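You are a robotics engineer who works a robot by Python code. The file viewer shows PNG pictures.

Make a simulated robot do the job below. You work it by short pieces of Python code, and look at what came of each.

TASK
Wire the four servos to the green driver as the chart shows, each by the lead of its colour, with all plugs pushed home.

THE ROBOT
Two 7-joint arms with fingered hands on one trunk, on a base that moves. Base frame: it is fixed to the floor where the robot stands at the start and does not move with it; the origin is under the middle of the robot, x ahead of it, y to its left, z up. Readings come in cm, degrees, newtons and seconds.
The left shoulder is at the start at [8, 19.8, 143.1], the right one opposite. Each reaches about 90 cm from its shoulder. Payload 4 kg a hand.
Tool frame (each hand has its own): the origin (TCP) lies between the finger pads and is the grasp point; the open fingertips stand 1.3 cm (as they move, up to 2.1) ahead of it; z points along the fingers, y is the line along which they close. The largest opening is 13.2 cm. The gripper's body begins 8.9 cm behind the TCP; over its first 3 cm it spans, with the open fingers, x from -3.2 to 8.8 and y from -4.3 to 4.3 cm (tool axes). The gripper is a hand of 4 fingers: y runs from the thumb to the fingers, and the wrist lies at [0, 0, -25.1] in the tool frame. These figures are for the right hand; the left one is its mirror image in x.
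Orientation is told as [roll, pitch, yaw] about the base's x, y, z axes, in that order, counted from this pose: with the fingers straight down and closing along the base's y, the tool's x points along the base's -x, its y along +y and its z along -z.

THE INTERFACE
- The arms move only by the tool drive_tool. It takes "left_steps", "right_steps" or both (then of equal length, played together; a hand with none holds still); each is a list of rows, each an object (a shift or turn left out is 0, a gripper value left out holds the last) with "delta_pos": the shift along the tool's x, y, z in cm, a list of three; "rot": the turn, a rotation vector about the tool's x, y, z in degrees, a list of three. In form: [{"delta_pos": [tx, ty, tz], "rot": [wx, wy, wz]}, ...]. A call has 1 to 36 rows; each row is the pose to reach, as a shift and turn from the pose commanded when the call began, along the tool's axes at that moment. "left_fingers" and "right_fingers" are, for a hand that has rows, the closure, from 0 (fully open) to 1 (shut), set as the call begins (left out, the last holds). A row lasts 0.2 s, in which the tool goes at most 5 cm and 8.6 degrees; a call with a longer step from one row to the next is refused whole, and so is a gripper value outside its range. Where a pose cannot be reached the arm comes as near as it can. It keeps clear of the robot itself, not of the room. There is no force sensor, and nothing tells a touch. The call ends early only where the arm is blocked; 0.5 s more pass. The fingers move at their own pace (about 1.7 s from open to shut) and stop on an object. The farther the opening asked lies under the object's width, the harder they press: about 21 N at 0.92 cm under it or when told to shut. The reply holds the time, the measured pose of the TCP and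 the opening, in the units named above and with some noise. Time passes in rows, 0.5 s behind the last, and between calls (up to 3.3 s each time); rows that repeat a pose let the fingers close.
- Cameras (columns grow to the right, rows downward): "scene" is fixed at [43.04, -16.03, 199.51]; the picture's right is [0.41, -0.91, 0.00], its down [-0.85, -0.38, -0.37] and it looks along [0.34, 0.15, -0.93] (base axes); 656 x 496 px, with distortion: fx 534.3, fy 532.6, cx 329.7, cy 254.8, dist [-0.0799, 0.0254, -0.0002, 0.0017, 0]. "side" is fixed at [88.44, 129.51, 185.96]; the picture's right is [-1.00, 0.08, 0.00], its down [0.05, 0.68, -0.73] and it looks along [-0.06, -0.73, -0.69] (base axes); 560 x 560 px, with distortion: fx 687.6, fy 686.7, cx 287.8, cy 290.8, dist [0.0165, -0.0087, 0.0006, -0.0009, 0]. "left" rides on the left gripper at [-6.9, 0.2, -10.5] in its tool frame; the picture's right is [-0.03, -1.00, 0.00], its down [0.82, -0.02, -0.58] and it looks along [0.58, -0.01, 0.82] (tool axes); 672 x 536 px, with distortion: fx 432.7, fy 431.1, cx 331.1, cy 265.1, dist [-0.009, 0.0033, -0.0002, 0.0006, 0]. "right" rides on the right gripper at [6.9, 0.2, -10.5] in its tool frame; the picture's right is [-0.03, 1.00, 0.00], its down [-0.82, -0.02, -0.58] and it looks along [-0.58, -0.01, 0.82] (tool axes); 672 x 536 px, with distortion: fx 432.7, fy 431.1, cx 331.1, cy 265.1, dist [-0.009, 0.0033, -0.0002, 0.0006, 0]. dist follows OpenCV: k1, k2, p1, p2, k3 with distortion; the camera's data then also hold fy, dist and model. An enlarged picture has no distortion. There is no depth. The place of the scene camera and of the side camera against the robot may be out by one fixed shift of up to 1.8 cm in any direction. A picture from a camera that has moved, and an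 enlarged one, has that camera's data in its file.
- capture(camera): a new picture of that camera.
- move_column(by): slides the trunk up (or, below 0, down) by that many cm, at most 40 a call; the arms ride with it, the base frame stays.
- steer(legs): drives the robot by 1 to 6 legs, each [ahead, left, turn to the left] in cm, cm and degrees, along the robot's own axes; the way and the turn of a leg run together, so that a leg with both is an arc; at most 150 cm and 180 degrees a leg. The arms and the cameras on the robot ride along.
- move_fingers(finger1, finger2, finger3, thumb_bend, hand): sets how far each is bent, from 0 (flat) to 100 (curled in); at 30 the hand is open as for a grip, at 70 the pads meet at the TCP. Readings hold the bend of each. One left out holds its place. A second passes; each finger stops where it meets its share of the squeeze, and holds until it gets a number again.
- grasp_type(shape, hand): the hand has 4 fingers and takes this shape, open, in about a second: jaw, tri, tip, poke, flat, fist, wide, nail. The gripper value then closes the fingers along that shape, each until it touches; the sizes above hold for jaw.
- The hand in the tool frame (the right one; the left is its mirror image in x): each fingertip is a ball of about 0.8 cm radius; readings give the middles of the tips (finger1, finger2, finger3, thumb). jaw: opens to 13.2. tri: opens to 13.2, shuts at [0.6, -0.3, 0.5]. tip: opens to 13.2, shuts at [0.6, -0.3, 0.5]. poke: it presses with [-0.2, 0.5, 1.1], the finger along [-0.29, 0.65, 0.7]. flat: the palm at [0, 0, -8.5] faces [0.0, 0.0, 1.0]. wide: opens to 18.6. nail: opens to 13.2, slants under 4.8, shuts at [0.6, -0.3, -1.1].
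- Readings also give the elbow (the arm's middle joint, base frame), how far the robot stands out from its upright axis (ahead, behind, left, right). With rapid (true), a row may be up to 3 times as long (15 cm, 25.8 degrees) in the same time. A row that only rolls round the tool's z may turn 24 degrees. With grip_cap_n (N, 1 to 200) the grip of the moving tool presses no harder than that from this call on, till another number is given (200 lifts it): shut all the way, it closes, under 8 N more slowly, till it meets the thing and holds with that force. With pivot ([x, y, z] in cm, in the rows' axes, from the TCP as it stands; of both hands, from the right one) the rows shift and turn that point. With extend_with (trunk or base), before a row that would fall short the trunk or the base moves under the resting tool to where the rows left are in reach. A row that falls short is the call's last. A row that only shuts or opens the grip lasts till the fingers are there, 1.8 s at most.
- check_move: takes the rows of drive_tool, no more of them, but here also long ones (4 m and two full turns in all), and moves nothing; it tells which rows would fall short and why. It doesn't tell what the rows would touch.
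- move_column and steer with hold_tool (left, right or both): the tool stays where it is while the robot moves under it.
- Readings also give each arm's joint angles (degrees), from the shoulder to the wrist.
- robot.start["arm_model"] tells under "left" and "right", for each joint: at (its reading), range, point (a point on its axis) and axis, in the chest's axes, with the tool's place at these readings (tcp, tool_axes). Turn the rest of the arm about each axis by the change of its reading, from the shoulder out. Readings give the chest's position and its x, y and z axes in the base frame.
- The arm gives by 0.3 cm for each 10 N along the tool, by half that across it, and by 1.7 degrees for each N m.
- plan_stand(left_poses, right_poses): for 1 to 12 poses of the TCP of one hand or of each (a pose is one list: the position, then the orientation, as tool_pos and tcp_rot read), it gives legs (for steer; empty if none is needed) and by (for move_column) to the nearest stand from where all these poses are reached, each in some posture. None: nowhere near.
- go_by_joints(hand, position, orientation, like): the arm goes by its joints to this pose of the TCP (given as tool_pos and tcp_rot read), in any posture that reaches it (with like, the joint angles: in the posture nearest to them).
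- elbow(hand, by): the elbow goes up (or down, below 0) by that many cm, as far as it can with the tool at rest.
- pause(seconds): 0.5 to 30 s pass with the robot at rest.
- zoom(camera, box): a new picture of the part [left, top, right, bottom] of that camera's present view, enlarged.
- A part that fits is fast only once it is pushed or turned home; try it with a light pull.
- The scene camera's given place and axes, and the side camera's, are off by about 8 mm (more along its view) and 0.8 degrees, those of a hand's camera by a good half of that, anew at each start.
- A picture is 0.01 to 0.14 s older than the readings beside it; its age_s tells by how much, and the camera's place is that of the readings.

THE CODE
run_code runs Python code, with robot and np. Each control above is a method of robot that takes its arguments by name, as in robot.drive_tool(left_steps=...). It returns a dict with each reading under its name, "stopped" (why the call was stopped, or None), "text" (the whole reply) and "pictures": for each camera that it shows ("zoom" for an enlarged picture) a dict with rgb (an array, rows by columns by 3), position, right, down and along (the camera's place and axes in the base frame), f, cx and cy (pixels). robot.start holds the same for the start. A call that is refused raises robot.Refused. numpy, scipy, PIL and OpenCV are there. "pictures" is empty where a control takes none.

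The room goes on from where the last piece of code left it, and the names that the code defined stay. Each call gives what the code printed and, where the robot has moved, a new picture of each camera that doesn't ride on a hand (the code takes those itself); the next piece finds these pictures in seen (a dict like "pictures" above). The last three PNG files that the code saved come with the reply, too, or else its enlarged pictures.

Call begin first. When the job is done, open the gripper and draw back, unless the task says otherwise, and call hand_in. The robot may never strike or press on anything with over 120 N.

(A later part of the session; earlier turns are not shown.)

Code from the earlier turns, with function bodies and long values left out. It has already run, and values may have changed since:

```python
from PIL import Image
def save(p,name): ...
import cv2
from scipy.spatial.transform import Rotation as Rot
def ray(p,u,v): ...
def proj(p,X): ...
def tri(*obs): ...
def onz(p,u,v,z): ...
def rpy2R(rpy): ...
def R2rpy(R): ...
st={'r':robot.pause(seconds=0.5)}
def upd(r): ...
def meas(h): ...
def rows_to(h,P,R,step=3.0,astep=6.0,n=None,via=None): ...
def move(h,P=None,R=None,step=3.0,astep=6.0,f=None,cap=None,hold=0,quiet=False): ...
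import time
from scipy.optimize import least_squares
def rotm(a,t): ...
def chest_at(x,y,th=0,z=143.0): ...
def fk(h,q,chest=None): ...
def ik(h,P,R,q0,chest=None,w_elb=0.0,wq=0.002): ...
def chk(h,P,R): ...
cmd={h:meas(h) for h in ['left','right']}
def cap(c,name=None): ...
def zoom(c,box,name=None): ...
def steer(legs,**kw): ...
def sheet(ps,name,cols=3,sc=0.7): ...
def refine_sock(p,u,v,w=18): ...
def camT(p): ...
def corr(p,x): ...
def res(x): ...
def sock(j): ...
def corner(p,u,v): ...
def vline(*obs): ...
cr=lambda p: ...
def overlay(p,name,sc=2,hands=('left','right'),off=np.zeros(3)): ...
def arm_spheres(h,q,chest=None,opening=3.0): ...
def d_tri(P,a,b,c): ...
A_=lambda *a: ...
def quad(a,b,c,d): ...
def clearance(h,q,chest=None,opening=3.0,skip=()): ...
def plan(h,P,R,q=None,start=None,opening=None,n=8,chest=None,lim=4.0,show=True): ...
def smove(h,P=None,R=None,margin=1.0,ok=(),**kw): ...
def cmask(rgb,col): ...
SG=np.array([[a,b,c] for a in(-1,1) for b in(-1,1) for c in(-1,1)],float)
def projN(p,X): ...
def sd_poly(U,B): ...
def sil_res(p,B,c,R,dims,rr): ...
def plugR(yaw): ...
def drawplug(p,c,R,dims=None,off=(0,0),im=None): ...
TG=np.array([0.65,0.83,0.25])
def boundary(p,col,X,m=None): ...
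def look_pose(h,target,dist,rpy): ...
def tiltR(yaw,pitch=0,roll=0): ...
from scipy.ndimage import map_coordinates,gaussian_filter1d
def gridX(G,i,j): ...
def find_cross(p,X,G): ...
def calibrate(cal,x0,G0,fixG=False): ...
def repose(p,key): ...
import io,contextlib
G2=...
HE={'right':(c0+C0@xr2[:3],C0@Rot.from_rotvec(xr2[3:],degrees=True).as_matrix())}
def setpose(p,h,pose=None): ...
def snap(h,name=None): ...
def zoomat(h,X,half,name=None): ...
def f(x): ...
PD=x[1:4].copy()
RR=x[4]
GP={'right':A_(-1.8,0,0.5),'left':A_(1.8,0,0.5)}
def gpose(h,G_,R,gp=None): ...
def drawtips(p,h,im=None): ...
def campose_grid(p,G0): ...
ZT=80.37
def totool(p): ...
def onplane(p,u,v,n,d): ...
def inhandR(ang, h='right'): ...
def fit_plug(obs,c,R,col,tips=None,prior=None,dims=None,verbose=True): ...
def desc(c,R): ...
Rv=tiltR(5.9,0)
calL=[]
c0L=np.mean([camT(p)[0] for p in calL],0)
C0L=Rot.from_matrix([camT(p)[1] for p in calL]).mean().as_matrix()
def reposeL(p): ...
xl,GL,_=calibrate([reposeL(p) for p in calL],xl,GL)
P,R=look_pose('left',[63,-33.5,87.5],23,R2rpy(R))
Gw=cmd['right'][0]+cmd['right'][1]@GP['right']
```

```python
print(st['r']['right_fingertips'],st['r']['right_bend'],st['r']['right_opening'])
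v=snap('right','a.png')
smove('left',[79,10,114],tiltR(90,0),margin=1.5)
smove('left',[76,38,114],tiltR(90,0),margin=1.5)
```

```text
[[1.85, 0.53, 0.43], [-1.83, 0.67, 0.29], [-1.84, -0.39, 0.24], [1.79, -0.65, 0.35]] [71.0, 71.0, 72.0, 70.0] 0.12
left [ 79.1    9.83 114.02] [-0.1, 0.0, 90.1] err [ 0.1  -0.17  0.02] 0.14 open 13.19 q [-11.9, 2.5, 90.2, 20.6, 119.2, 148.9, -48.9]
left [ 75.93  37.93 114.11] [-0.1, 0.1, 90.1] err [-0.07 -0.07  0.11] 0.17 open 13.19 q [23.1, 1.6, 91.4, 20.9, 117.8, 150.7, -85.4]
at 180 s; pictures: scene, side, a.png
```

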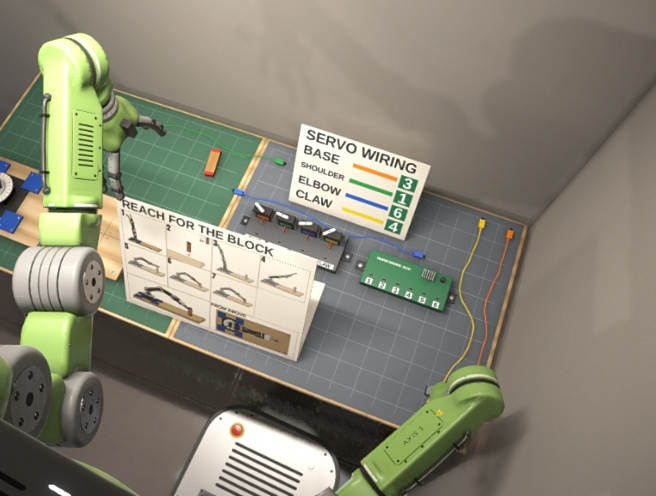

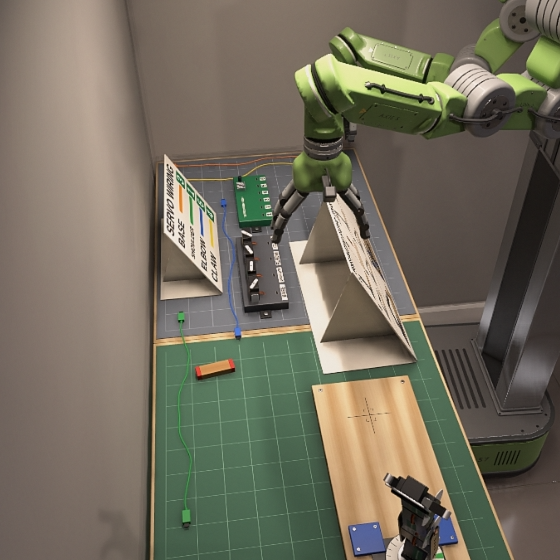

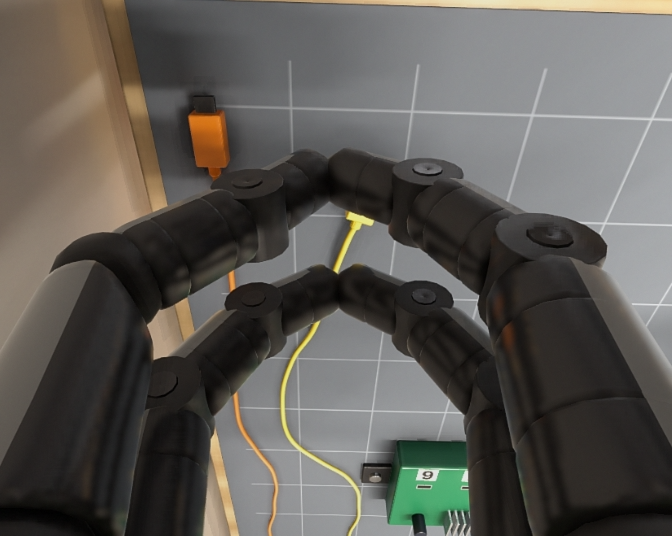

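```python
upd(robot.grasp_type(shape='nail',hand='right'))
smove('right',[62,-31,86],tiltR(-20,0),f=0.6,hold=4)
v=snap('right','a.png')
def blobs(p,col,zz=None,amin=40):
    m=cmask(p['rgb'],col);ppc=p['f']/18;k=max(3,int(0.45*ppc))|1
    mo=cv2.morphologyEx(m,cv2.MORPH_OPEN,cv2.getStructuringElement(cv2.MORPH_ELLIPSE,(k,k)))
    n,lab,stt,cen=cv2.connectedComponentsWithStats(mo)
    return [(onz(p,*cen[i],ZT+0.47 if zz is None else zz),int(stt[i,4])) for i in range(1,n) if stt[i,4]>=amin]
print(blobs(v,'yellow'))
def fit_flat(p,col,X,yaw,zc=None,tips=None):
    zc=ZT+PD[2]/2 if zc is None else zc
    B,cen=boundary(p,col,np.r_[X[:2],zc]);X=onz(p,*cen,zc)
    if tips is not None:
        for T_ in tips:
            u=proj(p,T_);rad=0.98*p['f']/((T_-p['position'])@p['along']);B=B[np.linalg.norm(B-u,axis=1)>rad]
    best=None
    for dy in(-30,0,30):
        x=np.r_[X[:2],yaw+dy]
        for sc in(8,2,1): s=least_squares(lambda x:sil_res(p,B,np.r_[x[:2],zc],plugR(x[2]),PD,RR),x,loss='cauchy',f_scale=sc,x_scale=[.1,.1,3]);x=s.x
        if best is None or s.cost<best.cost: best=s
    print('flat fit',best.x,'med %.2f'%np.median(np.abs(best.fun)))
    return np.r_[best.x[:2],zc],best.x[2]
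X=blobs(v,'yellow')[0][0];z=zoomat('right',X,70);Xp,yw=fit_flat(z,'yellow',X,160);Image.fromarray(drawplug(z,Xp,plugR(yw))).save('b.png')
```

```text
right [ 62.   -30.88  86.17] [-0.2, -0.1, -20.2] err [0.   0.12 0.17] 0.3 open 5.24 q [21.1, -27.0, 41.9, 80.0, 141.1, 116.3, 50.2]
[(array([ 63.42, -32.14,  80.84]), 1839)]
flat fit [ 63.51 -32.06 166.23] med 0.64
at 184 s; pictures: scene, side, a.png, b.png
```

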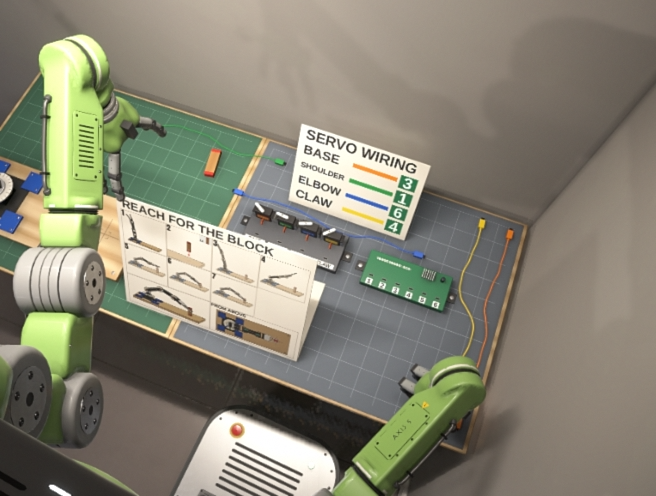

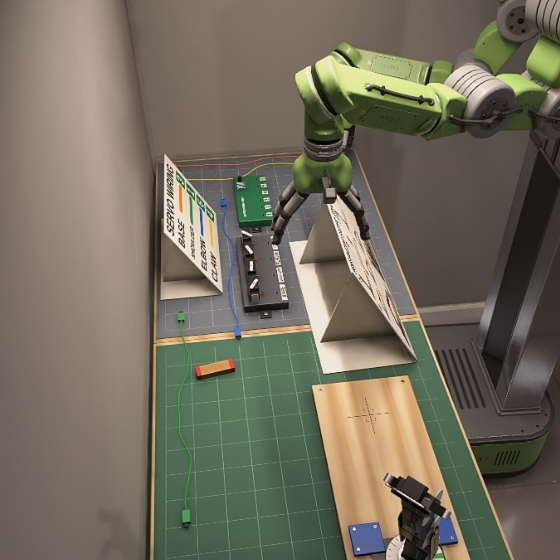

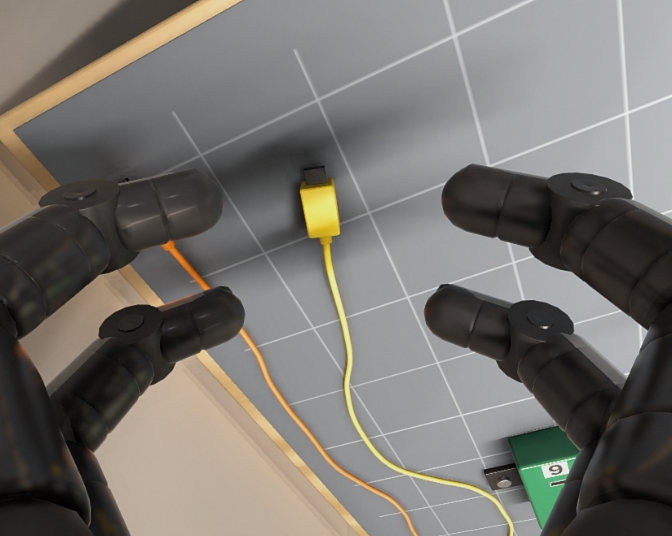

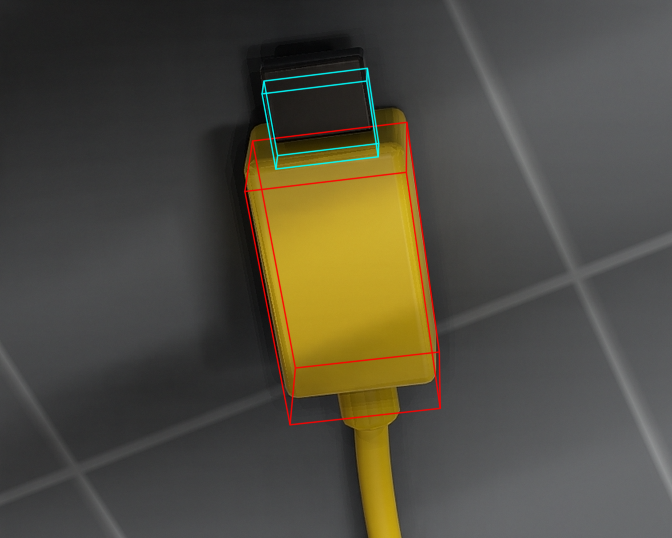

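```python
def fit_flat(p,col,X,yaw,zc=None,tips=None,m=None):
    zc=ZT+PD[2]/2 if zc is None else zc
    B,cen=boundary(p,col,np.r_[X[:2],zc],m);X=onz(p,*cen,zc)
    if tips is not None:
        for T_ in tips:
            u=proj(p,T_);rad=0.98*p['f']/((T_-p['position'])@p['along']);B=B[np.linalg.norm(B-u,axis=1)>rad]
    fun=lambda x:sil_res(p,B,np.r_[x[:2],zc],plugR(x[2]),PD,RR)
    x=min([np.r_[X[:2],yaw+dy] for dy in range(-60,61,10)],key=lambda x:np.log1p((fun(x)/8)**2).sum())
    x0=least_squares(fun,x,loss='cauchy',f_scale=8,x_scale=[.1,.1,3]).x;best=None
    for da in(-.2,-.1,0,.1,.2):
        x=x0+np.r_[plugR(x0[2])[:2,0]*da,0]
        for sc in(3,1.5): s=least_squares(fun,x,loss='cauchy',f_scale=sc,x_scale=[.1,.1,3]);x=s.x
        if best is None or s.cost<best.cost: best=s
    print('flat fit',best.x,'med %.2f'%np.median(np.abs(best.fun)))
    return np.r_[best.x[:2],zc],best.x[2]
Xp,yw=fit_flat(z,'yellow',X,160);Image.fromarray(drawplug(z,Xp,plugR(yw))).save('a.png')
GN=A_(-1.8,0,-1.13)
Rp=tiltR(yw-180,0);Gy=np.r_[Xp[:2],ZT+0.8]-0.2*plugR(yw)[:,0]
smove('right',gpose('right',Gy+[0,0,3],Rp,GN),Rp,f=0.82,hold=6)
for dz in[1.0,0.5,0.3,0.1,-0.1,-0.3]:
    move('right',gpose('right',Gy+[0,0,dz],Rp,GN),Rp,hold=3,step=0.6)
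print(st['r']['right_fingertips'])
z=zoomat('right',Gy,90);Image.fromarray(drawplug(z,Xp,plugR(yw),im=drawtips(z,'right'))).save('b.png');v=snap('right','c.png')
```

```text
flat fit [ 63.31 -32.01 166.39] med 0.46
right [ 61.62 -31.63  83.28] [0.0, 0.0, -13.8] err [-0.13  0.01  0.24] 0.19 open 2.27 q [22.5, -24.7, 38.2, 76.9, 144.6, 109.9, 45.8]
   near {'table': (1.9, 'finger')}
right [ 61.63 -31.56  81.1 ] [0.0, 0.1, -13.8] err [-0.12  0.08  0.06] 0.21 open 2.31 q [22.4, -22.8, 35.2, 74.7, 146.8, 105.4, 48.0]
right [ 61.67 -31.41  80.63] [0.0, 0.0, -13.8] err [-0.08  0.23  0.09] 0.19 open 2.31 q [22.4, -22.3, 34.5, 74.2, 147.2, 104.4, 48.5]
right [ 61.75 -31.62  80.45] [0.0, 0.0, -13.8] err [-0.    0.02  0.11] 0.19 open 2.31 q [22.5, -22.1, 34.2, 74.0, 147.5, 103.9, 48.7]
right [ 61.55 -31.66  80.1 ] [0.0, 0.0, -13.8] err [-0.2  -0.02 -0.04] 0.19 open 2.31 q [22.5, -21.9, 33.9, 73.7, 147.7, 103.4, 48.9]
right [ 61.66 -31.66  80.  ] [0.0, 0.0, -13.8] err [-0.09 -0.02  0.06] 0.19 open 2.31 q [22.5, -21.6, 33.5, 73.4, 147.9, 102.9, 49.1]
right [ 61.76 -31.5   79.86] [0.0, 0.1, -13.8] err [0.01 0.14 0.12] 0.21 open 2.37 q [22.4, -21.4, 33.4, 73.2, 147.9, 102.8, 49.2]
[[1.83, 1.98, -1.05], [-1.8, 2.0, -1.16], [-1.78, -1.94, -1.1], [1.77, -2.04, -1.09]]
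at 192 s; pictures: scene, side, a.png, b.png, c.png
```

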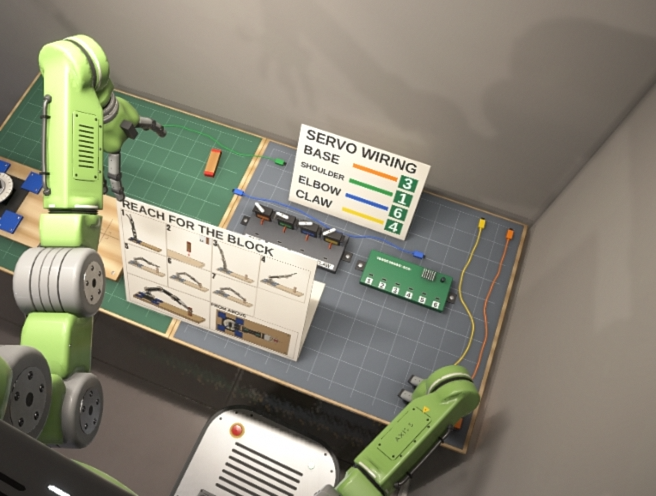

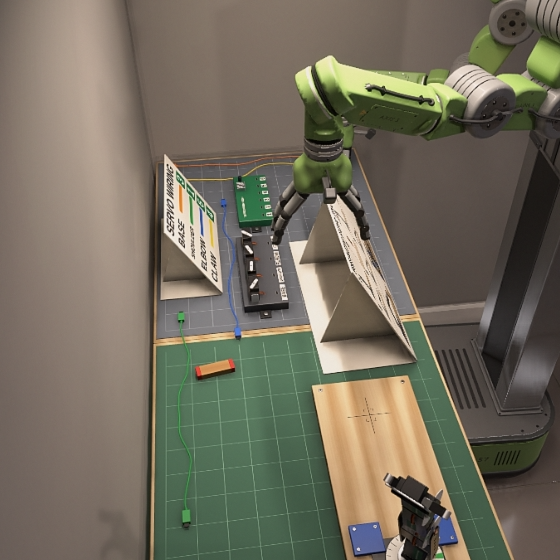

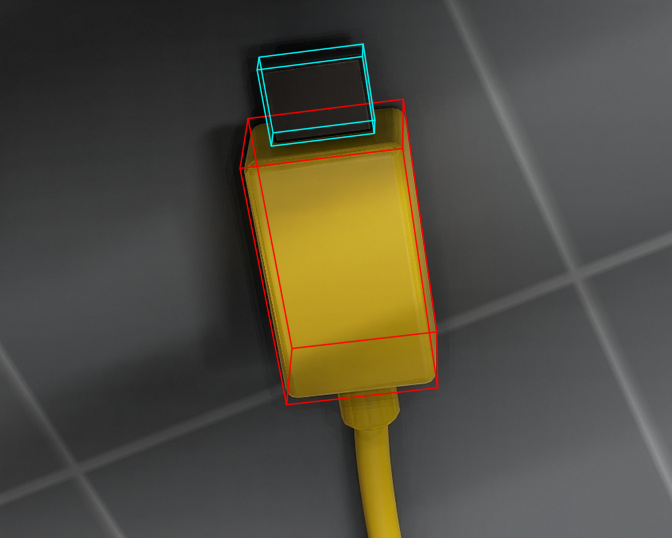

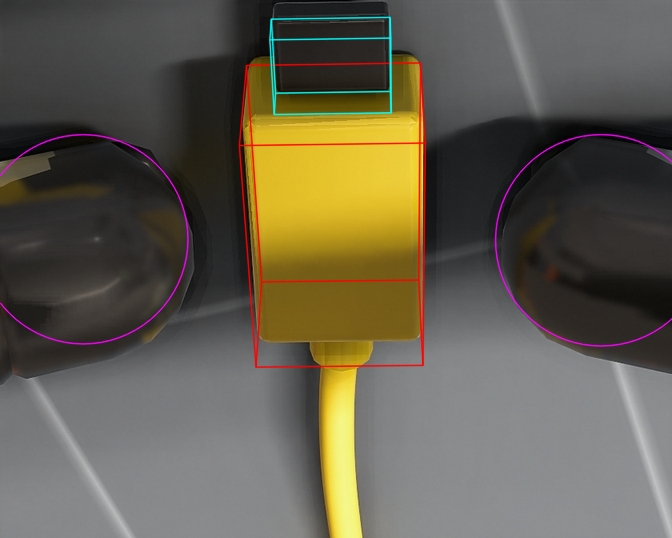

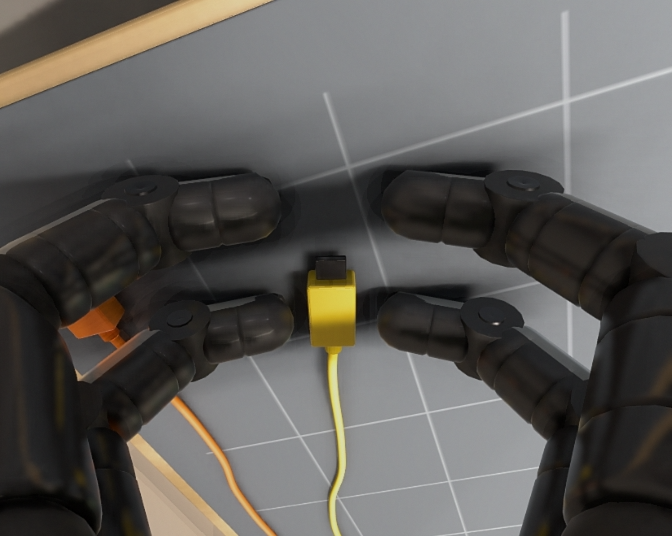

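```python
move('right',gpose('right',Gy+[0,0,-0.2],Rp,GN),Rp,f=1.0,cap=5,hold=12);print(st['r']['right_fingertips'],st['r']['right_bend'])
ims=[zoomat('right',Gy,80)]
move('right',cmd['right'][0]+[0,0,1.6],step=0.8,hold=2)
def inhand(h,col,c,R,half=80,name=None,verbose=True,prior=None):
    t,Rt=cmd[h];z=zoomat(h,t+Rt@c,half);zt=totool(z);tips=[np.array(t) for t in st['r'][h+'_fingertips']]
    c,R,Bs=fit_plug([zt],c,R,col,tips,verbose=verbose,prior=prior)
    if verbose: desc(c,R)
    im=drawplug(zt,c,R)
    for b in Bs[0]: cv2.circle(im,tuple(b.astype(int).tolist()),1,(0,255,0),-1)
    if name: Image.fromarray(im).save(name)
    return c,R,im,z
Rh=inhandR(0);ch=GN+[0.2,0,0.25]
for i in range(3):
    ch,Rh,im,z=inhand('right','yellow',ch,Rh);ims.append(im);print(st['r']['time'],st['r']['right_fingertips'][1:3])
    upd(robot.pause(seconds=10))
sheet(ims,'a.png',2,1)
```

```text
right [ 61.75 -31.52  79.82] [0.0, 0.0, -13.8] err [-0.    0.12 -0.02] 0.19 open 0.35 q [22.5, -21.5, 33.4, 73.3, 148.0, 102.7, 49.2]
[[1.79, 0.44, -1.16], [-1.8, 1.27, -1.27], [-1.84, -1.16, -1.21], [1.83, -0.75, -1.11]] [76.0, 72.0, 73.0, 86.0]
right [ 61.66 -31.55  81.47] [0.0, 0.0, -13.8] err [-0.09  0.09  0.03] 0.19 open 0.35 q [22.4, -23.0, 35.5, 75.2, 146.4, 106.2, 47.7]
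fit med res 0.51 n 126
centre [-1.45  0.11 -1.35] ang -17.4 side -0.3 w [0.01 1.   0.  ] tip [ 0.22  0.11 -1.87]
195.4 [[-1.8, 1.27, -1.27], [-1.84, -1.16, -1.21]]
fit med res 0.40 n 124
centre [-1.44  0.12 -1.36] ang -17.5 side -0.9 w [ 0.01  1.   -0.01] tip [ 0.23  0.1  -1.88]
205.4 [[-1.8, 1.27, -1.27], [-1.84, -1.16, -1.21]]
fit med res 0.36 n 124
centre [-1.45  0.12 -1.35] ang -17.4 side -0.6 w [ 0.01  1.   -0.01] tip [ 0.22  0.1  -1.88]
215.4 [[-1.8, 1.27, -1.27], [-1.84, -1.16, -1.21]]
at 225 s; pictures: scene, side, a.png
```

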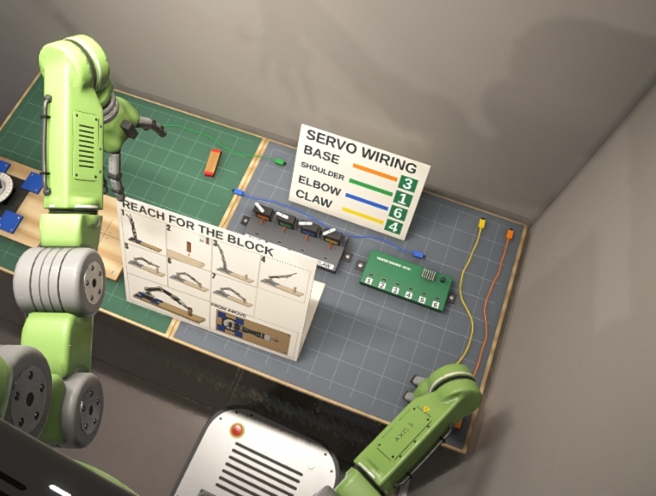

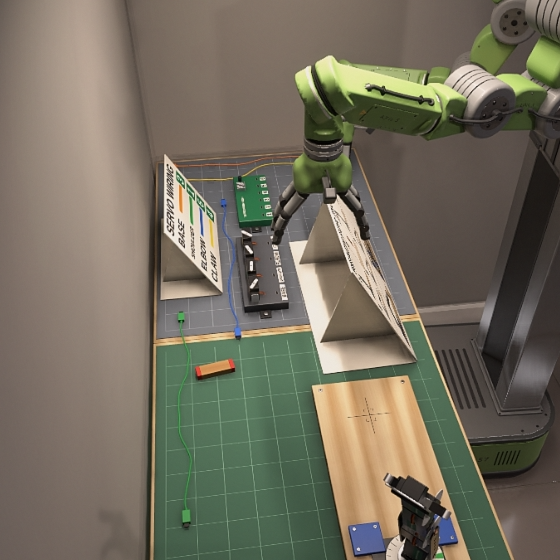

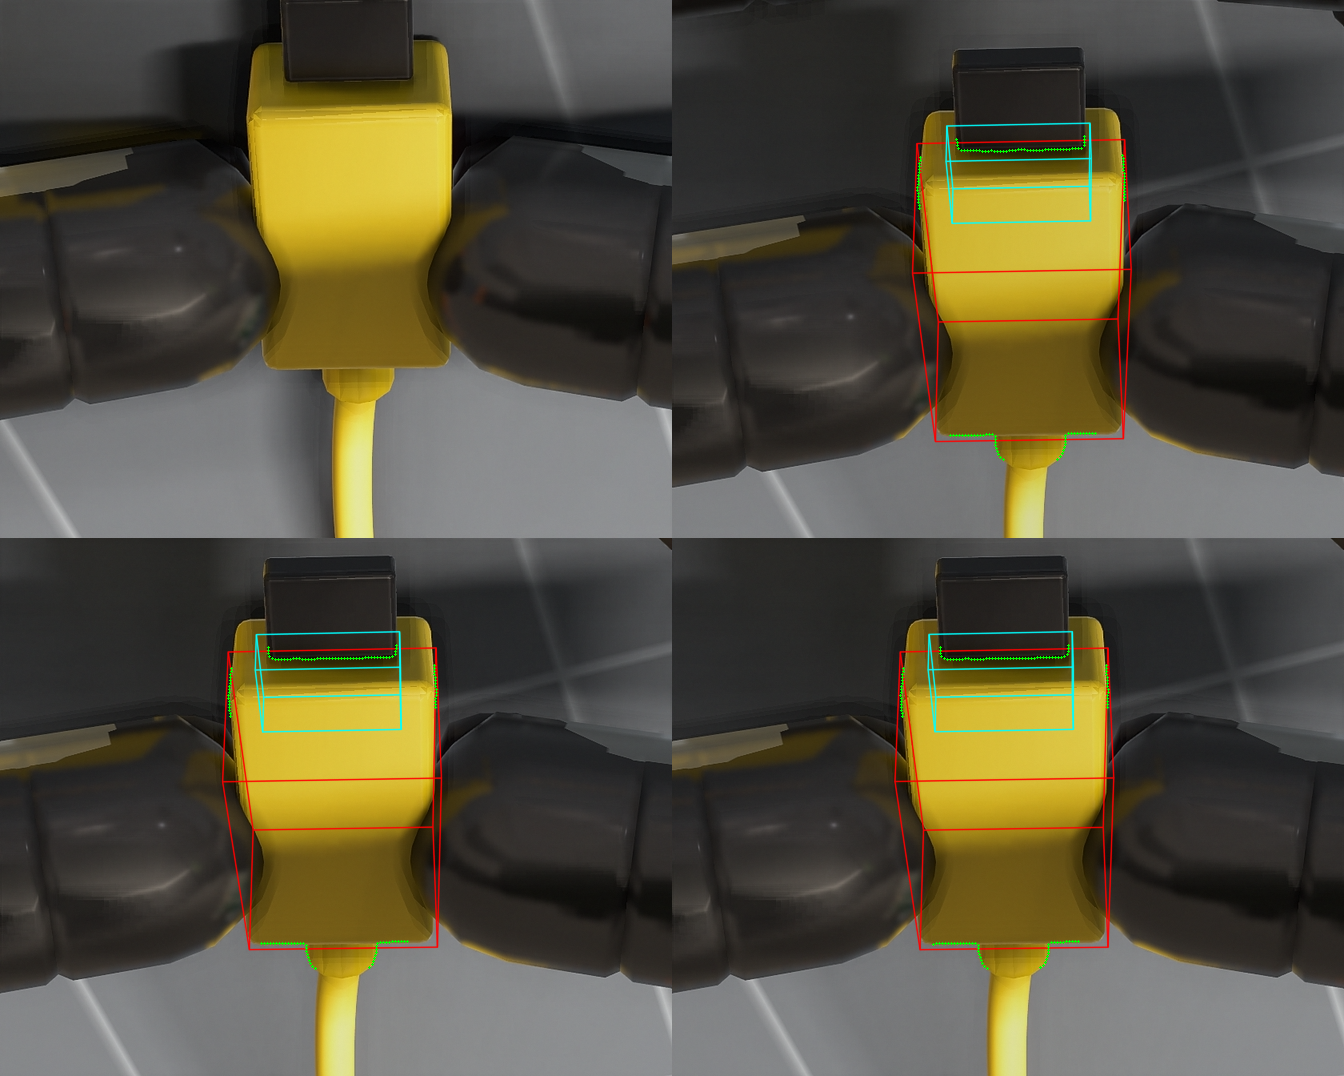

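```python
def colness(rgb,col):
    f=cv2.GaussianBlur(rgb.astype(np.float32),(0,0),0.9)+12;r,g,b=f[...,0],f[...,1],f[...,2];s_=r+g+b
    return {'yellow':(np.minimum(r,g*1.15)-b)/s_,'orange':(r-b)/s_*0.8,'blue':(b-r)/s_,'green':(g-r)/s_}[col]
def inpoly(U,B,grow=0): return sd_poly(U,B)<grow
def sil_samples(p,c,R,dims,rr,step=5):
    Pl=SG*(dims/2-rr);U,z_=projN(p,c+Pl@R.T);idx=cv2.convexHull(U.astype(np.float32),returnPoints=False)[:,0];cen=U.mean(0);out=[]
    for i,j in zip(idx,np.roll(idx,-1)):
        e=U[j]-U[i];L=np.linalg.norm(e)
        if L<4: continue
        n=np.array([e[1],-e[0]])/L
        if n@(U[i]-cen)<0:n=-n
        for s_ in (np.arange(int(L/step)+1)+.5)/(int(L/step)+1): out.append(np.r_[Pl[i]+(Pl[j]-Pl[i])*s_,n])
    o=np.array(out);return o[:,:3],o[:,3:]
def finger_caps(h,tips,shape):
    out=[]
    for t in tips:
        sy=np.sign(t[1]) if abs(t[1])>0.05 else 1
        d=A_(0,2.2*sy,-0.35) if shape=='nail' else A_(0,1.5*sy,-1.6)
        for s_ in np.linspace(0,1.3,7): out.append(np.array(t)+d*s_)
    return np.array(out)
TR_=0.04
def fit_edges(obs,c,R,col,occ=None,w=None,ws=(24,14,8,5,4),tongue=True,dims=None,free=None):
    dims=PD if dims is None else dims
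    c_0,R_0=c.copy(),R.copy();x=np.zeros(6);w=A_(2,2,2,.1,.1,.1) if w is None else np.array(w,float)
    un=lambda x:(c_0+x[:3],R_0@Rot.from_rotvec(x[3:6],degrees=True).as_matrix())
    for p in obs:
        if p.get('_c')!=col: p['_c']=col;p['_cn']=colness(p['rgb'],col);p['_g']=-np.log(cv2.GaussianBlur(p['rgb'].astype(np.float32).max(2),(0,0),0.9)+15)
    for W_ in ws:
        cc,Rr=un(x);data=[];score=0;tot=0
        for p in obs:
            tc=A_(dims[0]/2+TG[0]/2,0,0);Ub,zb=projN(p,cc+(SG*dims/2)@Rr.T);Ut,_=projN(p,cc+(tc+SG*TG/2)@Rr.T)
            Us,_=projN(p,cc+(A_(-dims[0]/2-.5,0,0)+SG*A_(.5,.27,.27))@Rr.T);ppc=p['f']/zb.mean()
            front=(p['position']-cc)@Rr[:,0]>dims[0]/2
            for part in ([0,1] if tongue else [0]):
                off,dd,rr=(np.zeros(3),dims,RR) if part==0 else (tc,TG,TR_)
                L,N=sil_samples(p,cc+Rr@off,Rr,dd,rr);L=L+off
                U,z_=projN(p,cc+L@Rr.T);U=U+N*(rr*p['f']/z_)[:,None]
                if part==0: ok=~inpoly(Us,U,3)&(~inpoly(Ut,U,4) if front else True)
                else: ok=(~inpoly(Ub,U,3)) if not front else np.ones(len(U),bool)
                if occ is not None:
                    Uo,zo=projN(p,occ);ok&=(np.linalg.norm(U[:,None]-Uo[None],axis=2)>(0.88*p['f']/zo)[None]).all(1)
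                H,Wd=p['rgb'].shape[:2];ok&=(U[:,0]>3)&(U[:,1]>3)&(U[:,0]<Wd-4)&(U[:,1]<H-4)
                L,N,U=L[ok],N[ok],U[ok]
                if len(U)==0: continue
                Wp=max(3,W_*ppc/160);s_=np.arange(-Wp,Wp+.1,.5);Q=U[:,None]+N[:,None]*s_[None,:,None]
                pr=map_coordinates(p['_cn'] if part==0 else p['_g'],[Q[...,1],Q[...,0]],order=1,mode='nearest')
                g=-(pr[:,4:]-pr[:,:-4]);sm=s_[2:-2];k=np.argmax(g*np.exp(-.5*(sm/Wp)**2),1);gs=g[np.arange(len(k)),k]
                good=gs>(0.025 if part==0 else 0.08);tot+=len(k);score+=(good&(np.abs(sm[k])<2)).sum()
                data.append((p,L[good],N[good],(U+N*sm[k][:,None])[good],rr,1.0 if part==0 else 0.7))
        def f(x):
            cc,Rr=un(x);o=[]
            for p,L,N,E,rr,wt in data:
                U,z_=projN(p,cc+L@Rr.T);o.append(wt*(((U-E)*N).sum(1)+rr*p['f']/z_))
            return np.concatenate(o)
        r0=f(x);sc=max(0.8,W_/4);wt=1/np.sqrt(1+(r0/sc/2)**2)
        for it in range(3):
            x=least_squares(lambda x:np.r_[f(x)*wt,x*w],x,x_scale=[.1,.1,.1,3,3,3],max_nfev=8).x;r0=f(x);wt=1/np.sqrt(1+(r0/sc)**2)
    return (*un(x),score/max(tot,1),data)
def inhand(h,col,c,R,half=80,name=None,angs=(0,),z=None,w=None,tongue=True,verbose=True,ws=(24,14,8,5,4)):
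    t,Rt=cmd[h]
    if z is None: z=zoomat(h,t+Rt@c,half)
    zt=totool(z);tips=[np.array(t) for t in st['r'][h+'_fingertips']];occ=finger_caps(h,tips,st['r'][h+'_shape'])
    sx=1 if h=='right' else -1;g=np.mean([t for t in tips if t[0]*sx<0],0);best=None
    for a in angs:
        Q=rotm([0,1,0],-sx*np.radians(a));r_=fit_edges([zt],g+Q@(c-g),Q@R,col,occ,w=w,tongue=tongue,ws=ws)
        if best is None or r_[2]>best[2]: best=r_
    c,R,sc,data=best
    if verbose: print('score %.2f'%sc,'rel grip',R.T@(c-g),end=' ');desc(c,R)
    im=drawplug(zt,c,R)
    for d in data:
        for b in d[3]: cv2.circle(im,tuple(b.round().astype(int).tolist()),1,(0,255,0),-1)
    if name: Image.fromarray(im).save(name)
    return c,R,im,z
t0=time.time()
ch,Rh,im,z=inhand('right','yellow',GN+[0.2,0.05,0.25],inhandR(0),name='a.png',angs=(-8,0,8));print(time.time()-t0)
```

```text
score 0.81 rel grip [0.31 0.06 0.19] centre [-1.51  0.11 -1.04] ang 0.5 side -0.4 w [ 0.01  1.   -0.  ] tip [ 0.24  0.1  -1.03]
2.6522915363311768
at 225 s; pictures: a.png
```

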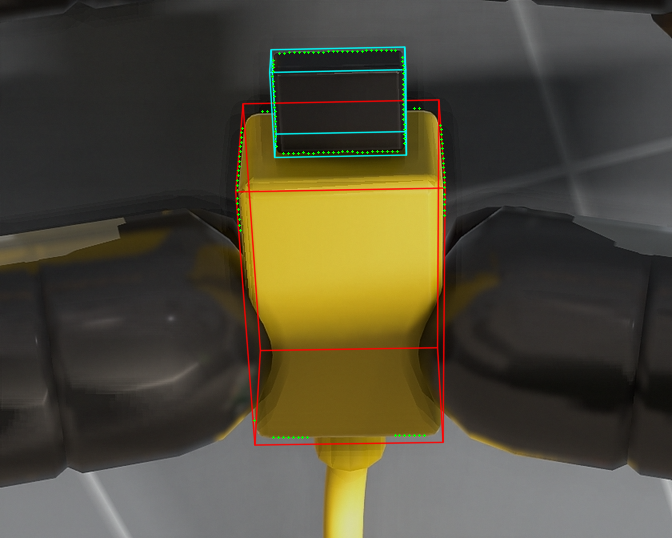

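```python
Rp=tiltR(0,0)
smove('right',gpose('right',[68,-26,83],Rp,GN),Rp,step=2)
move('right',gpose('right',[68,-26,81.1],Rp,GN),Rp,step=0.8,hold=1)
move('right',f=0.8,hold=5)
smove('right',gpose('right',[68,-26,86],Rp,GN),Rp,ok=('table',),step=1.5)
smove('right',gpose('right',[67,-26,86],tiltR(90),GN),tiltR(90),f=0.65)
smove('right',gpose('right',[67,-26,85],tiltR(178),GN),tiltR(178),hold=3)
v=snap('right','a.png');print(blobs(v,'yellow'))
X=blobs(v,'yellow')[0][0];z=zoomat('right',X,70);Xp,yw=fit_flat(z,'yellow',X,180);Image.fromarray(drawplug(z,Xp,plugR(yw))).save('b.png')
```

```text
Traceback (most recent call last):
  File "code40", line 2, in <module>
    smove('right',gpose('right',[68,-26,83],Rp,GN),Rp,step=2)
    ~~~~~^^^^^^^^^^^^^^^^^^^^^^^^^^^^^^^^^^^^^^^^^^^^^^^^^^^^
  File "code19", line 57, in smove
    if bad or em>0.5: raise RuntimeError(f'unsafe {bad} ikerr {em:.2f} q {q.round(0)}')
                      ^^^^^^^^^^^^^^^^^^^^^^^^^^^^^^^^^^^^^^^^^^^^^^^^^^^^^^^^^^^^^^^^^
RuntimeError: unsafe {'table': (0.2, 'finger', np.float64(0.12))} ikerr 0.00 q [ 11. -18.  35.  71. 146. 107.  45.]
at 225 s; pictures: none, as the robot has not moved
```

```python
def arm_spheres(h,q,chest=None,opening=3.0):
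    pts,t,R,ax=fk(h,q,chest);out=[]
    def seg(a,b,r1,r2,n,name):
        for s_ in np.linspace(0,1,n): out.append((a+(b-a)*s_,r1+(r2-r1)*s_,name))
    seg(pts[1],pts[2],7.5,7,3,'upper');seg(pts[2],pts[3],7,6.5,3,'upper')
    W=pts[5];a5=-ax[4] if h=='left' else ax[4]
    seg(pts[3],pts[4]-a5*1.5,6,5,3,'fore');seg(pts[4],W,4.7,4.7,9,'fore')
    out.append((W,5.2,'wrist'));seg(W,t-R[:,2]*15,4.0,3.5,5,'wrist')
    sx=1 if h=='right' else -1
    T=lambda v:t+R@np.array([v[0]*sx,v[1],v[2]])
    for y in(-1.6,1.6):
        for x in (-1,1): out.append((T([x,y,-11.3]),2.8,'palm'))
    out.append((T([-3.5,0,-13]),1.9,'box'));out.append((T([7.3,0.2,-11]),1.8,'cam'));out.append((T([5,0.2,-11.5]),1.3,'cam'))
    o=max(opening,0.9)/2+0.8;nail=st['r'][h+'_shape']=='nail' and opening<6
    if nail: tip=(o,-1.1);j1=(o+2.2,-1.45);j2=(o*0.55+4.3,-4.4)
    else: tip=(o,0.5);j1=(o+1.5-0.2*(o-1.3),-1.15);j2=(max(4.1,o*0.4+3.6),-4.2)
    for x in(-1.8,1.8):
        for sy in(-1,1):
            F=lambda a:T([x,sy*a[0],a[1]])
            seg(F((3.2,-8.5)),F(j2),1.1,1.1,4,'finger');seg(F(j2),F(j1),1.1,1.0,4,'finger');seg(F(j1),F(tip),0.9,0.8,4,'finger')
    return out
smove('right',gpose('right',[68,-26,83.2],Rp,GN),Rp,step=2)
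move('right',gpose('right',[68,-26,81.1],Rp,GN),Rp,step=0.8,hold=1)
move('right',f=0.8,hold=5)
smove('right',gpose('right',[68,-26,86],Rp,GN),Rp,ok=('table',),step=1.5)
smove('right',gpose('right',[67,-26,86],tiltR(90),GN),tiltR(90),f=0.65)
smove('right',gpose('right',[67,-26,85],tiltR(178),GN),tiltR(178),hold=3)
v=snap('right','a.png');print(blobs(v,'yellow'))
X=blobs(v,'yellow')[0][0];z=zoomat('right',X,70);Xp,yw=fit_flat(z,'yellow',X,180);Image.fromarray(drawplug(z,Xp,plugR(yw))).save('b.png')
```

```text
right [ 66.14 -25.92  82.31] [0.0, 0.0, -0.1] err [-0.06  0.08  0.24] 0.1 open 0.35 q [10.6, -18.3, 35.6, 71.6, 145.6, 107.8, 45.0]
   near {'table': (2.5, 'finger')}
right [ 65.99 -25.97  80.  ] [0.1, 0.1, -0.2] err [-0.21  0.03  0.03] 0.25 open 0.35 q [10.7, -16.1, 32.3, 69.2, 147.9, 103.1, 47.1]
right [ 65.98 -25.97  80.02] [0.1, 0.0, -0.1] err [-0.22  0.03  0.05] 0.14 open 2.53 q [10.7, -16.2, 32.3, 69.3, 147.9, 103.0, 47.1]
right [ 66.07 -25.91  84.96] [0.1, 0.0, -0.1] err [-0.13  0.09  0.09] 0.14 open 2.53 q [10.6, -20.6, 39.2, 74.5, 142.6, 113.8, 42.0]
right [ 66.89 -27.83  84.89] [0.2, -0.1, 90.2] err [-0.11 -0.03  0.02] 0.3 open 4.79 q [13.3, -21.3, 46.4, 65.9, 144.1, 111.0, -49.7]
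right [ 68.74 -26.11  83.87] [0.0, -0.1, 177.9] err [-0.06 -0.05  0.  ] 0.14 open 4.8 q [9.9, -20.1, 50.8, 55.8, 147.1, 104.4, -130.7]
[(array([ 70.78, -27.29,  80.84]), 941), (array([ 66.92, -25.73,  80.84]), 2540)]
Traceback (most recent call last):
  File "code41", line 29, in <module>
    X=blobs(v,'yellow')[0][0];z=zoomat('right',X,70);Xp,yw=fit_flat(z,'yellow',X,180);Image.fromarray(drawplug(z,Xp,plugR(yw))).save('b.png')
                                                           ~~~~~~~~^^^^^^^^^^^^^^^^^^
  File "code37", line 3, in fit_flat
    B,cen=boundary(p,col,np.r_[X[:2],zc],m);X=onz(p,*cen,zc)
          ~~~~~~~~^^^^^^^^^^^^^^^^^^^^^^^^^
  File "code22", line 8, in boundary
    ys,xs=np.nonzero(mo);i=np.argmin((xs-u)**2+(ys-v)**2);m=(lab==lab[ys[i],xs[i]]).astype(np.uint8);mo=(lab2==lab2[ys[i],xs[i]]).astype(np.uint8)
                           ~~~~~~~~~^^^^^^^^^^^^^^^^^^^^^
ValueError: attempt to get argmin of an empty sequence
at 238 s; pictures: scene, side, a.png
```

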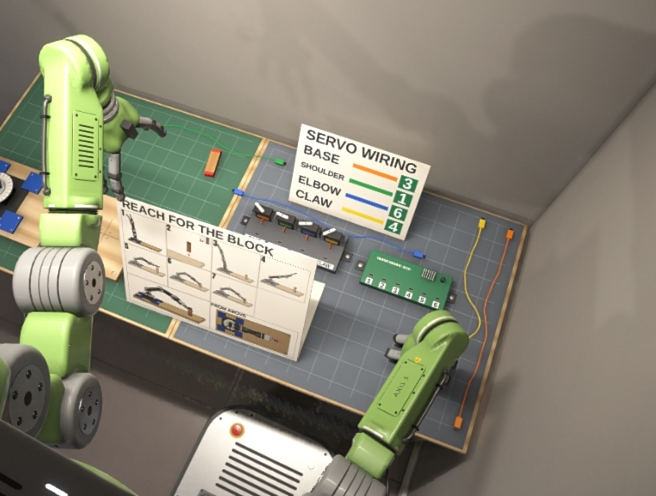

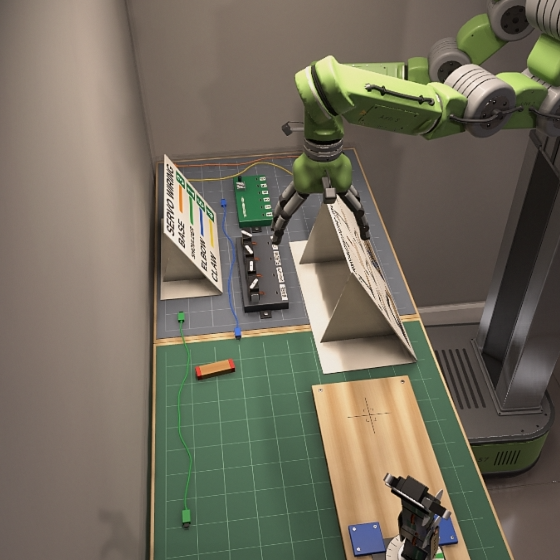

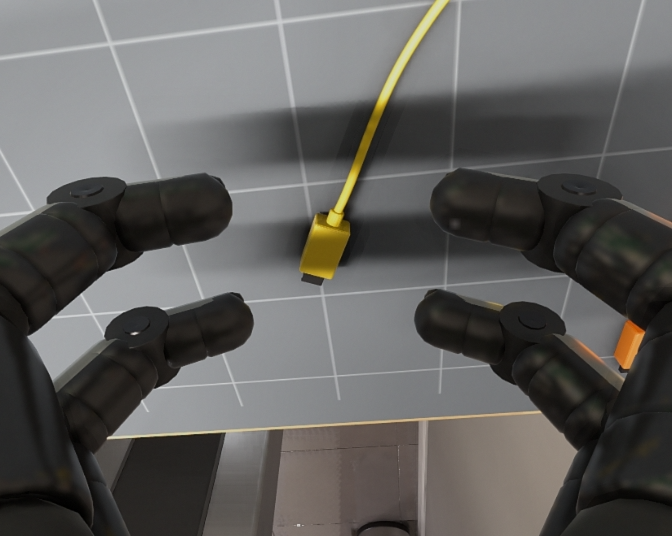

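```python
def locate(col,X,yaw,h='right',name='b.png',half=70,zc=None):
    z=zoomat(h,X,half);t,R=cmd[h];tips=[t+R@np.array(f_) for f_ in st['r'][h+'_fingertips']]
    Xp,yw=fit_flat(z,col,np.array(X,float),yaw,tips=tips,zc=zc)
    if name: Image.fromarray(drawplug(z,Xp,plugR(yw))).save(name)
    return Xp,yw
Xp,yw=locate('yellow',[66.92,-25.73,80.84],165)
def pick_pose(Xp,yw,dz,back=0.25,zt=None):
    R=tiltR(yw,0);G_=np.r_[Xp[:2],(ZT if zt is None else zt)+0.62+dz]-back*plugR(yw)[:,0];return gpose('right',G_,R,GN),R
smove('right',*pick_pose(Xp,yw,1.8),f=0.82,hold=4,ok=('table',))
Xp,yw=locate('yellow',Xp,yw)
move('right',*pick_pose(Xp,yw,1.2),hold=1)
move('right',*pick_pose(Xp,yw,0),step=0.5,hold=2)
move('right',f=0.96,cap=5,hold=10);print(st['r']['right_fingertips'],st['r']['right_bend'])
move('right',cmd['right'][0]+[0,0,2.4],step=0.8,hold=2)
ch,Rh,im,z=inhand('right','yellow',GN+[-0.25,0,0.15],inhandR(180),name='a.png',angs=(-8,0,8));v=snap('right','c.png')
```

```text
flat fit [ 66.8  -25.67 158.9 ] med 0.72
right [ 68.64 -26.48  81.8 ] [0.1, 0.1, 158.8] err [-0.07 -0.07  0.14] 0.17 open 2.27 q [10.6, -17.2, 45.6, 55.4, 148.9, 100.8, -110.6]
   near {'table': (2.1, 'finger')}
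flat fit [ 66.91 -25.67 159.31] med 1.09
right [ 68.78 -26.51  81.18] [0.0, -0.1, 159.2] err [-0.05 -0.12  0.12] 0.15 open 2.27 q [10.5, -16.0, 44.4, 54.4, 149.5, 99.5, -110.5]
right [ 68.7  -26.43  79.84] [0.0, 0.0, 159.2] err [-0.13 -0.04 -0.02] 0.11 open 2.28 q [10.5, -14.6, 42.4, 53.2, 150.6, 97.0, -109.4]
right [ 68.69 -26.43  79.89] [0.0, -0.1, 159.2] err [-0.14 -0.04  0.03] 0.15 open 0.63 q [10.5, -14.6, 42.5, 53.2, 150.5, 97.2, -109.5]
[[1.8, 1.02, -1.17], [-1.78, 1.24, -0.99], [-1.81, -1.3, -0.97], [1.73, -1.05, -1.07]] [73.0, 72.0, 72.0, 59.0]
right [ 68.79 -26.45  82.39] [0.0, 0.0, 159.2] err [-0.04 -0.06  0.13] 0.11 open 0.62 q [10.5, -17.4, 46.3, 55.8, 148.3, 102.0, -111.7]
score 1.00 rel grip [ 0.59  0.06 -0.21] centre [-2.32  0.01 -0.75] ang 2.5 side -1.3 w [-0.02  1.    0.  ] tip [-4.07 -0.03 -0.68]
at 246 s; pictures: scene, side, b.png, a.png, c.png
```

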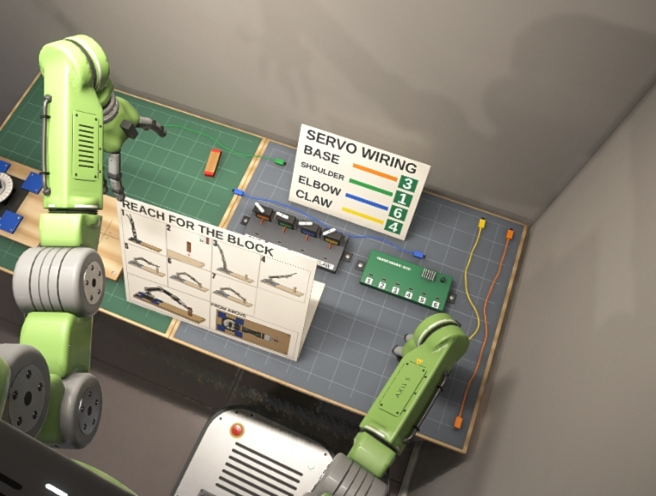

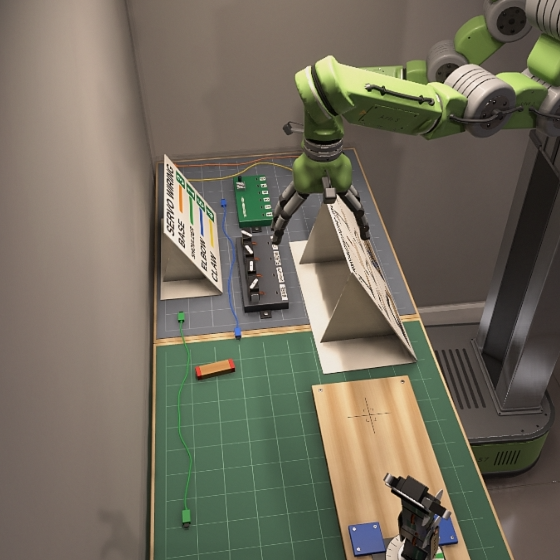

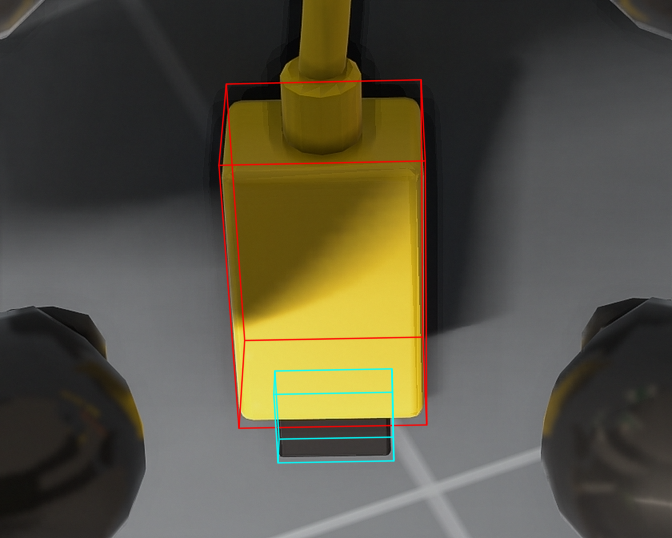

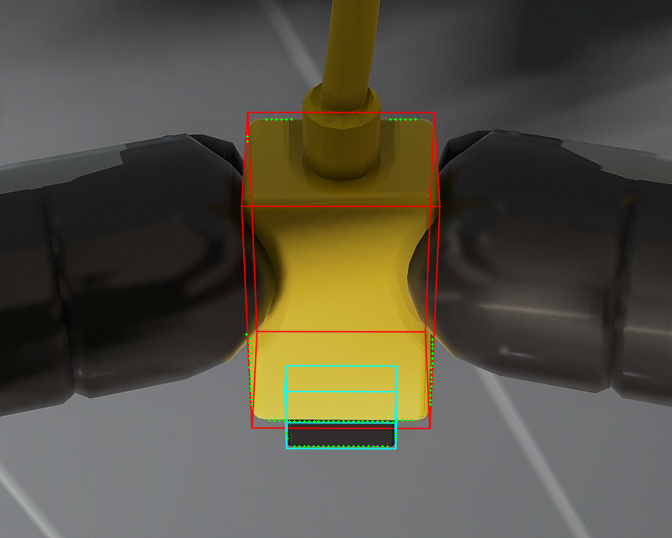

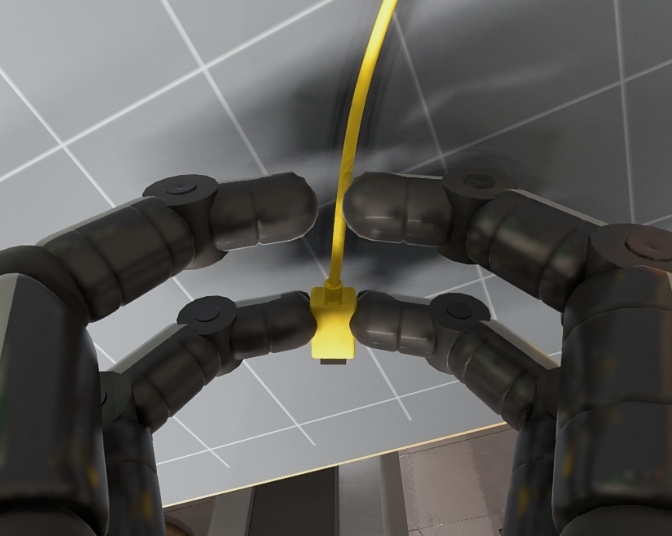

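```python
def tipof(c,R): return c+R[:,0]*(PD[0]/2+TG[0])
def lowest(c,R,Rt):   # lowest point of plug in world offsets from TCP
    pts=np.r_[c+(SG*(PD/2-0.04))@R.T,c+(A_(PD[0]/2+TG[0]/2,0,0)+SG*TG/2)@R.T]@Rt.T
    return pts[np.argmin(pts[:,2])]
def angof(R,h='right'):
    a=R[:,0];return np.degrees(np.arctan2(a[2],-a[0] if h=='right' else a[0]))
Rt=tiltR(170,60);Gc=A_(76,-22,88)
plan('right',gpose('right',Gc,Rt,GN),Rt)
smove('right',gpose('right',[72,-24,88],tiltR(170,25),GN),tiltR(170,25))
smove('right',gpose('right',Gc,Rt,GN),Rt)
ch,Rh,im,z=inhand('right','yellow',ch,Rh,angs=(-8,0,8));ims=[im]
ZV=80.25
lo=lowest(ch,Rh,Rt);P=cmd['right'][0].copy();P[2]=ZV-lo[2]+0.5
smove('right',P,Rt,ok=('table',),step=1.5,hold=2)
ch,Rh,im,z=inhand('right','yellow',ch,Rh);ims.append(im)
for d in(0.3,0.15,0.15):
    move('right',cmd['right'][0]-[0,0,d],hold=2)
    ch,Rh,im,z=inhand('right','yellow',ch,Rh);ims.append(im)
sheet(ims,'a.png',3,0.66);v=snap('right','c.png')
```

```text
plan right ikerr 0.00 [ -3. -30.  26.  81. 142.  25. -60.] {'table': (3.1, 'finger', np.float64(0.12))}
right [ 73.97 -24.29  87.9 ] [0.1, 25.2, 170.1] err [-0.11  0.08  0.16] 0.23 open 0.63 q [4.9, -30.0, 46.6, 75.2, 155.3, 78.7, -106.8]
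right [ 77.79 -22.36  89.14] [0.3, 60.0, 170.5] err [-0.06 -0.03  0.15] 0.28 open 0.6 q [-3.1, -30.2, 26.9, 81.5, 142.2, 25.1, -60.4]
score 1.00 rel grip [ 0.53  0.06 -0.28] centre [-2.31  0.04 -0.82] ang 2.3 side -0.9 w [-0.02  1.   -0.01] tip [-4.05  0.01 -0.75]
right [ 77.81 -22.22  84.07] [0.4, 60.0, 170.5] err [-0.04  0.11  0.12] 0.25 open 0.59 q [-2.9, -21.9, 16.7, 75.6, 129.7, 17.9, -43.5]
   near {'table': (2.3, 'finger')}
score 0.95 rel grip [ 0.45  0.1  -0.16] centre [-2.21  0.04 -0.91] ang 2.9 side -1.1 w [-0.02  1.   -0.01] tip [-3.96  0.01 -0.83]
right [ 77.75 -22.28  83.83] [0.3, 60.1, 170.4] err [-0.1   0.05  0.18] 0.23 open 0.6 q [-2.9, -21.2, 15.8, 75.3, 128.6, 17.5, -42.1]
score 0.94 rel grip [ 0.41  0.11 -0.12] centre [-2.18  0.05 -0.96] ang 3.1 side -1.0 w [-0.02  1.   -0.02] tip [-3.93  0.01 -0.86]
right [ 77.76 -22.3   83.59] [0.4, 59.9, 170.4] err [-0.09  0.03  0.09] 0.23 open 0.59 q [-2.9, -20.9, 15.4, 75.2, 128.0, 17.3, -41.4]
score 0.76 rel grip [ 0.66  0.08 -0.45] centre [-2.44  0.03 -0.67] ang -1.4 side -0.3 w [-0.    1.   -0.03] tip [-4.19  0.02 -0.72]
right [ 77.76 -22.28  83.49] [0.4, 59.9, 170.4] err [-0.09  0.05  0.14] 0.23 open 0.59 q [-2.9, -20.6, 14.9, 75.1, 127.4, 17.1, -40.7]
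score 0.94 rel grip [ 0.59  0.09 -0.35] centre [-2.37  0.04 -0.76] ang -0.1 side -0.4 w [-0.01  1.   -0.03] tip [-4.12  0.03 -0.76]
at 253 s; pictures: scene, side, a.png, c.png
```

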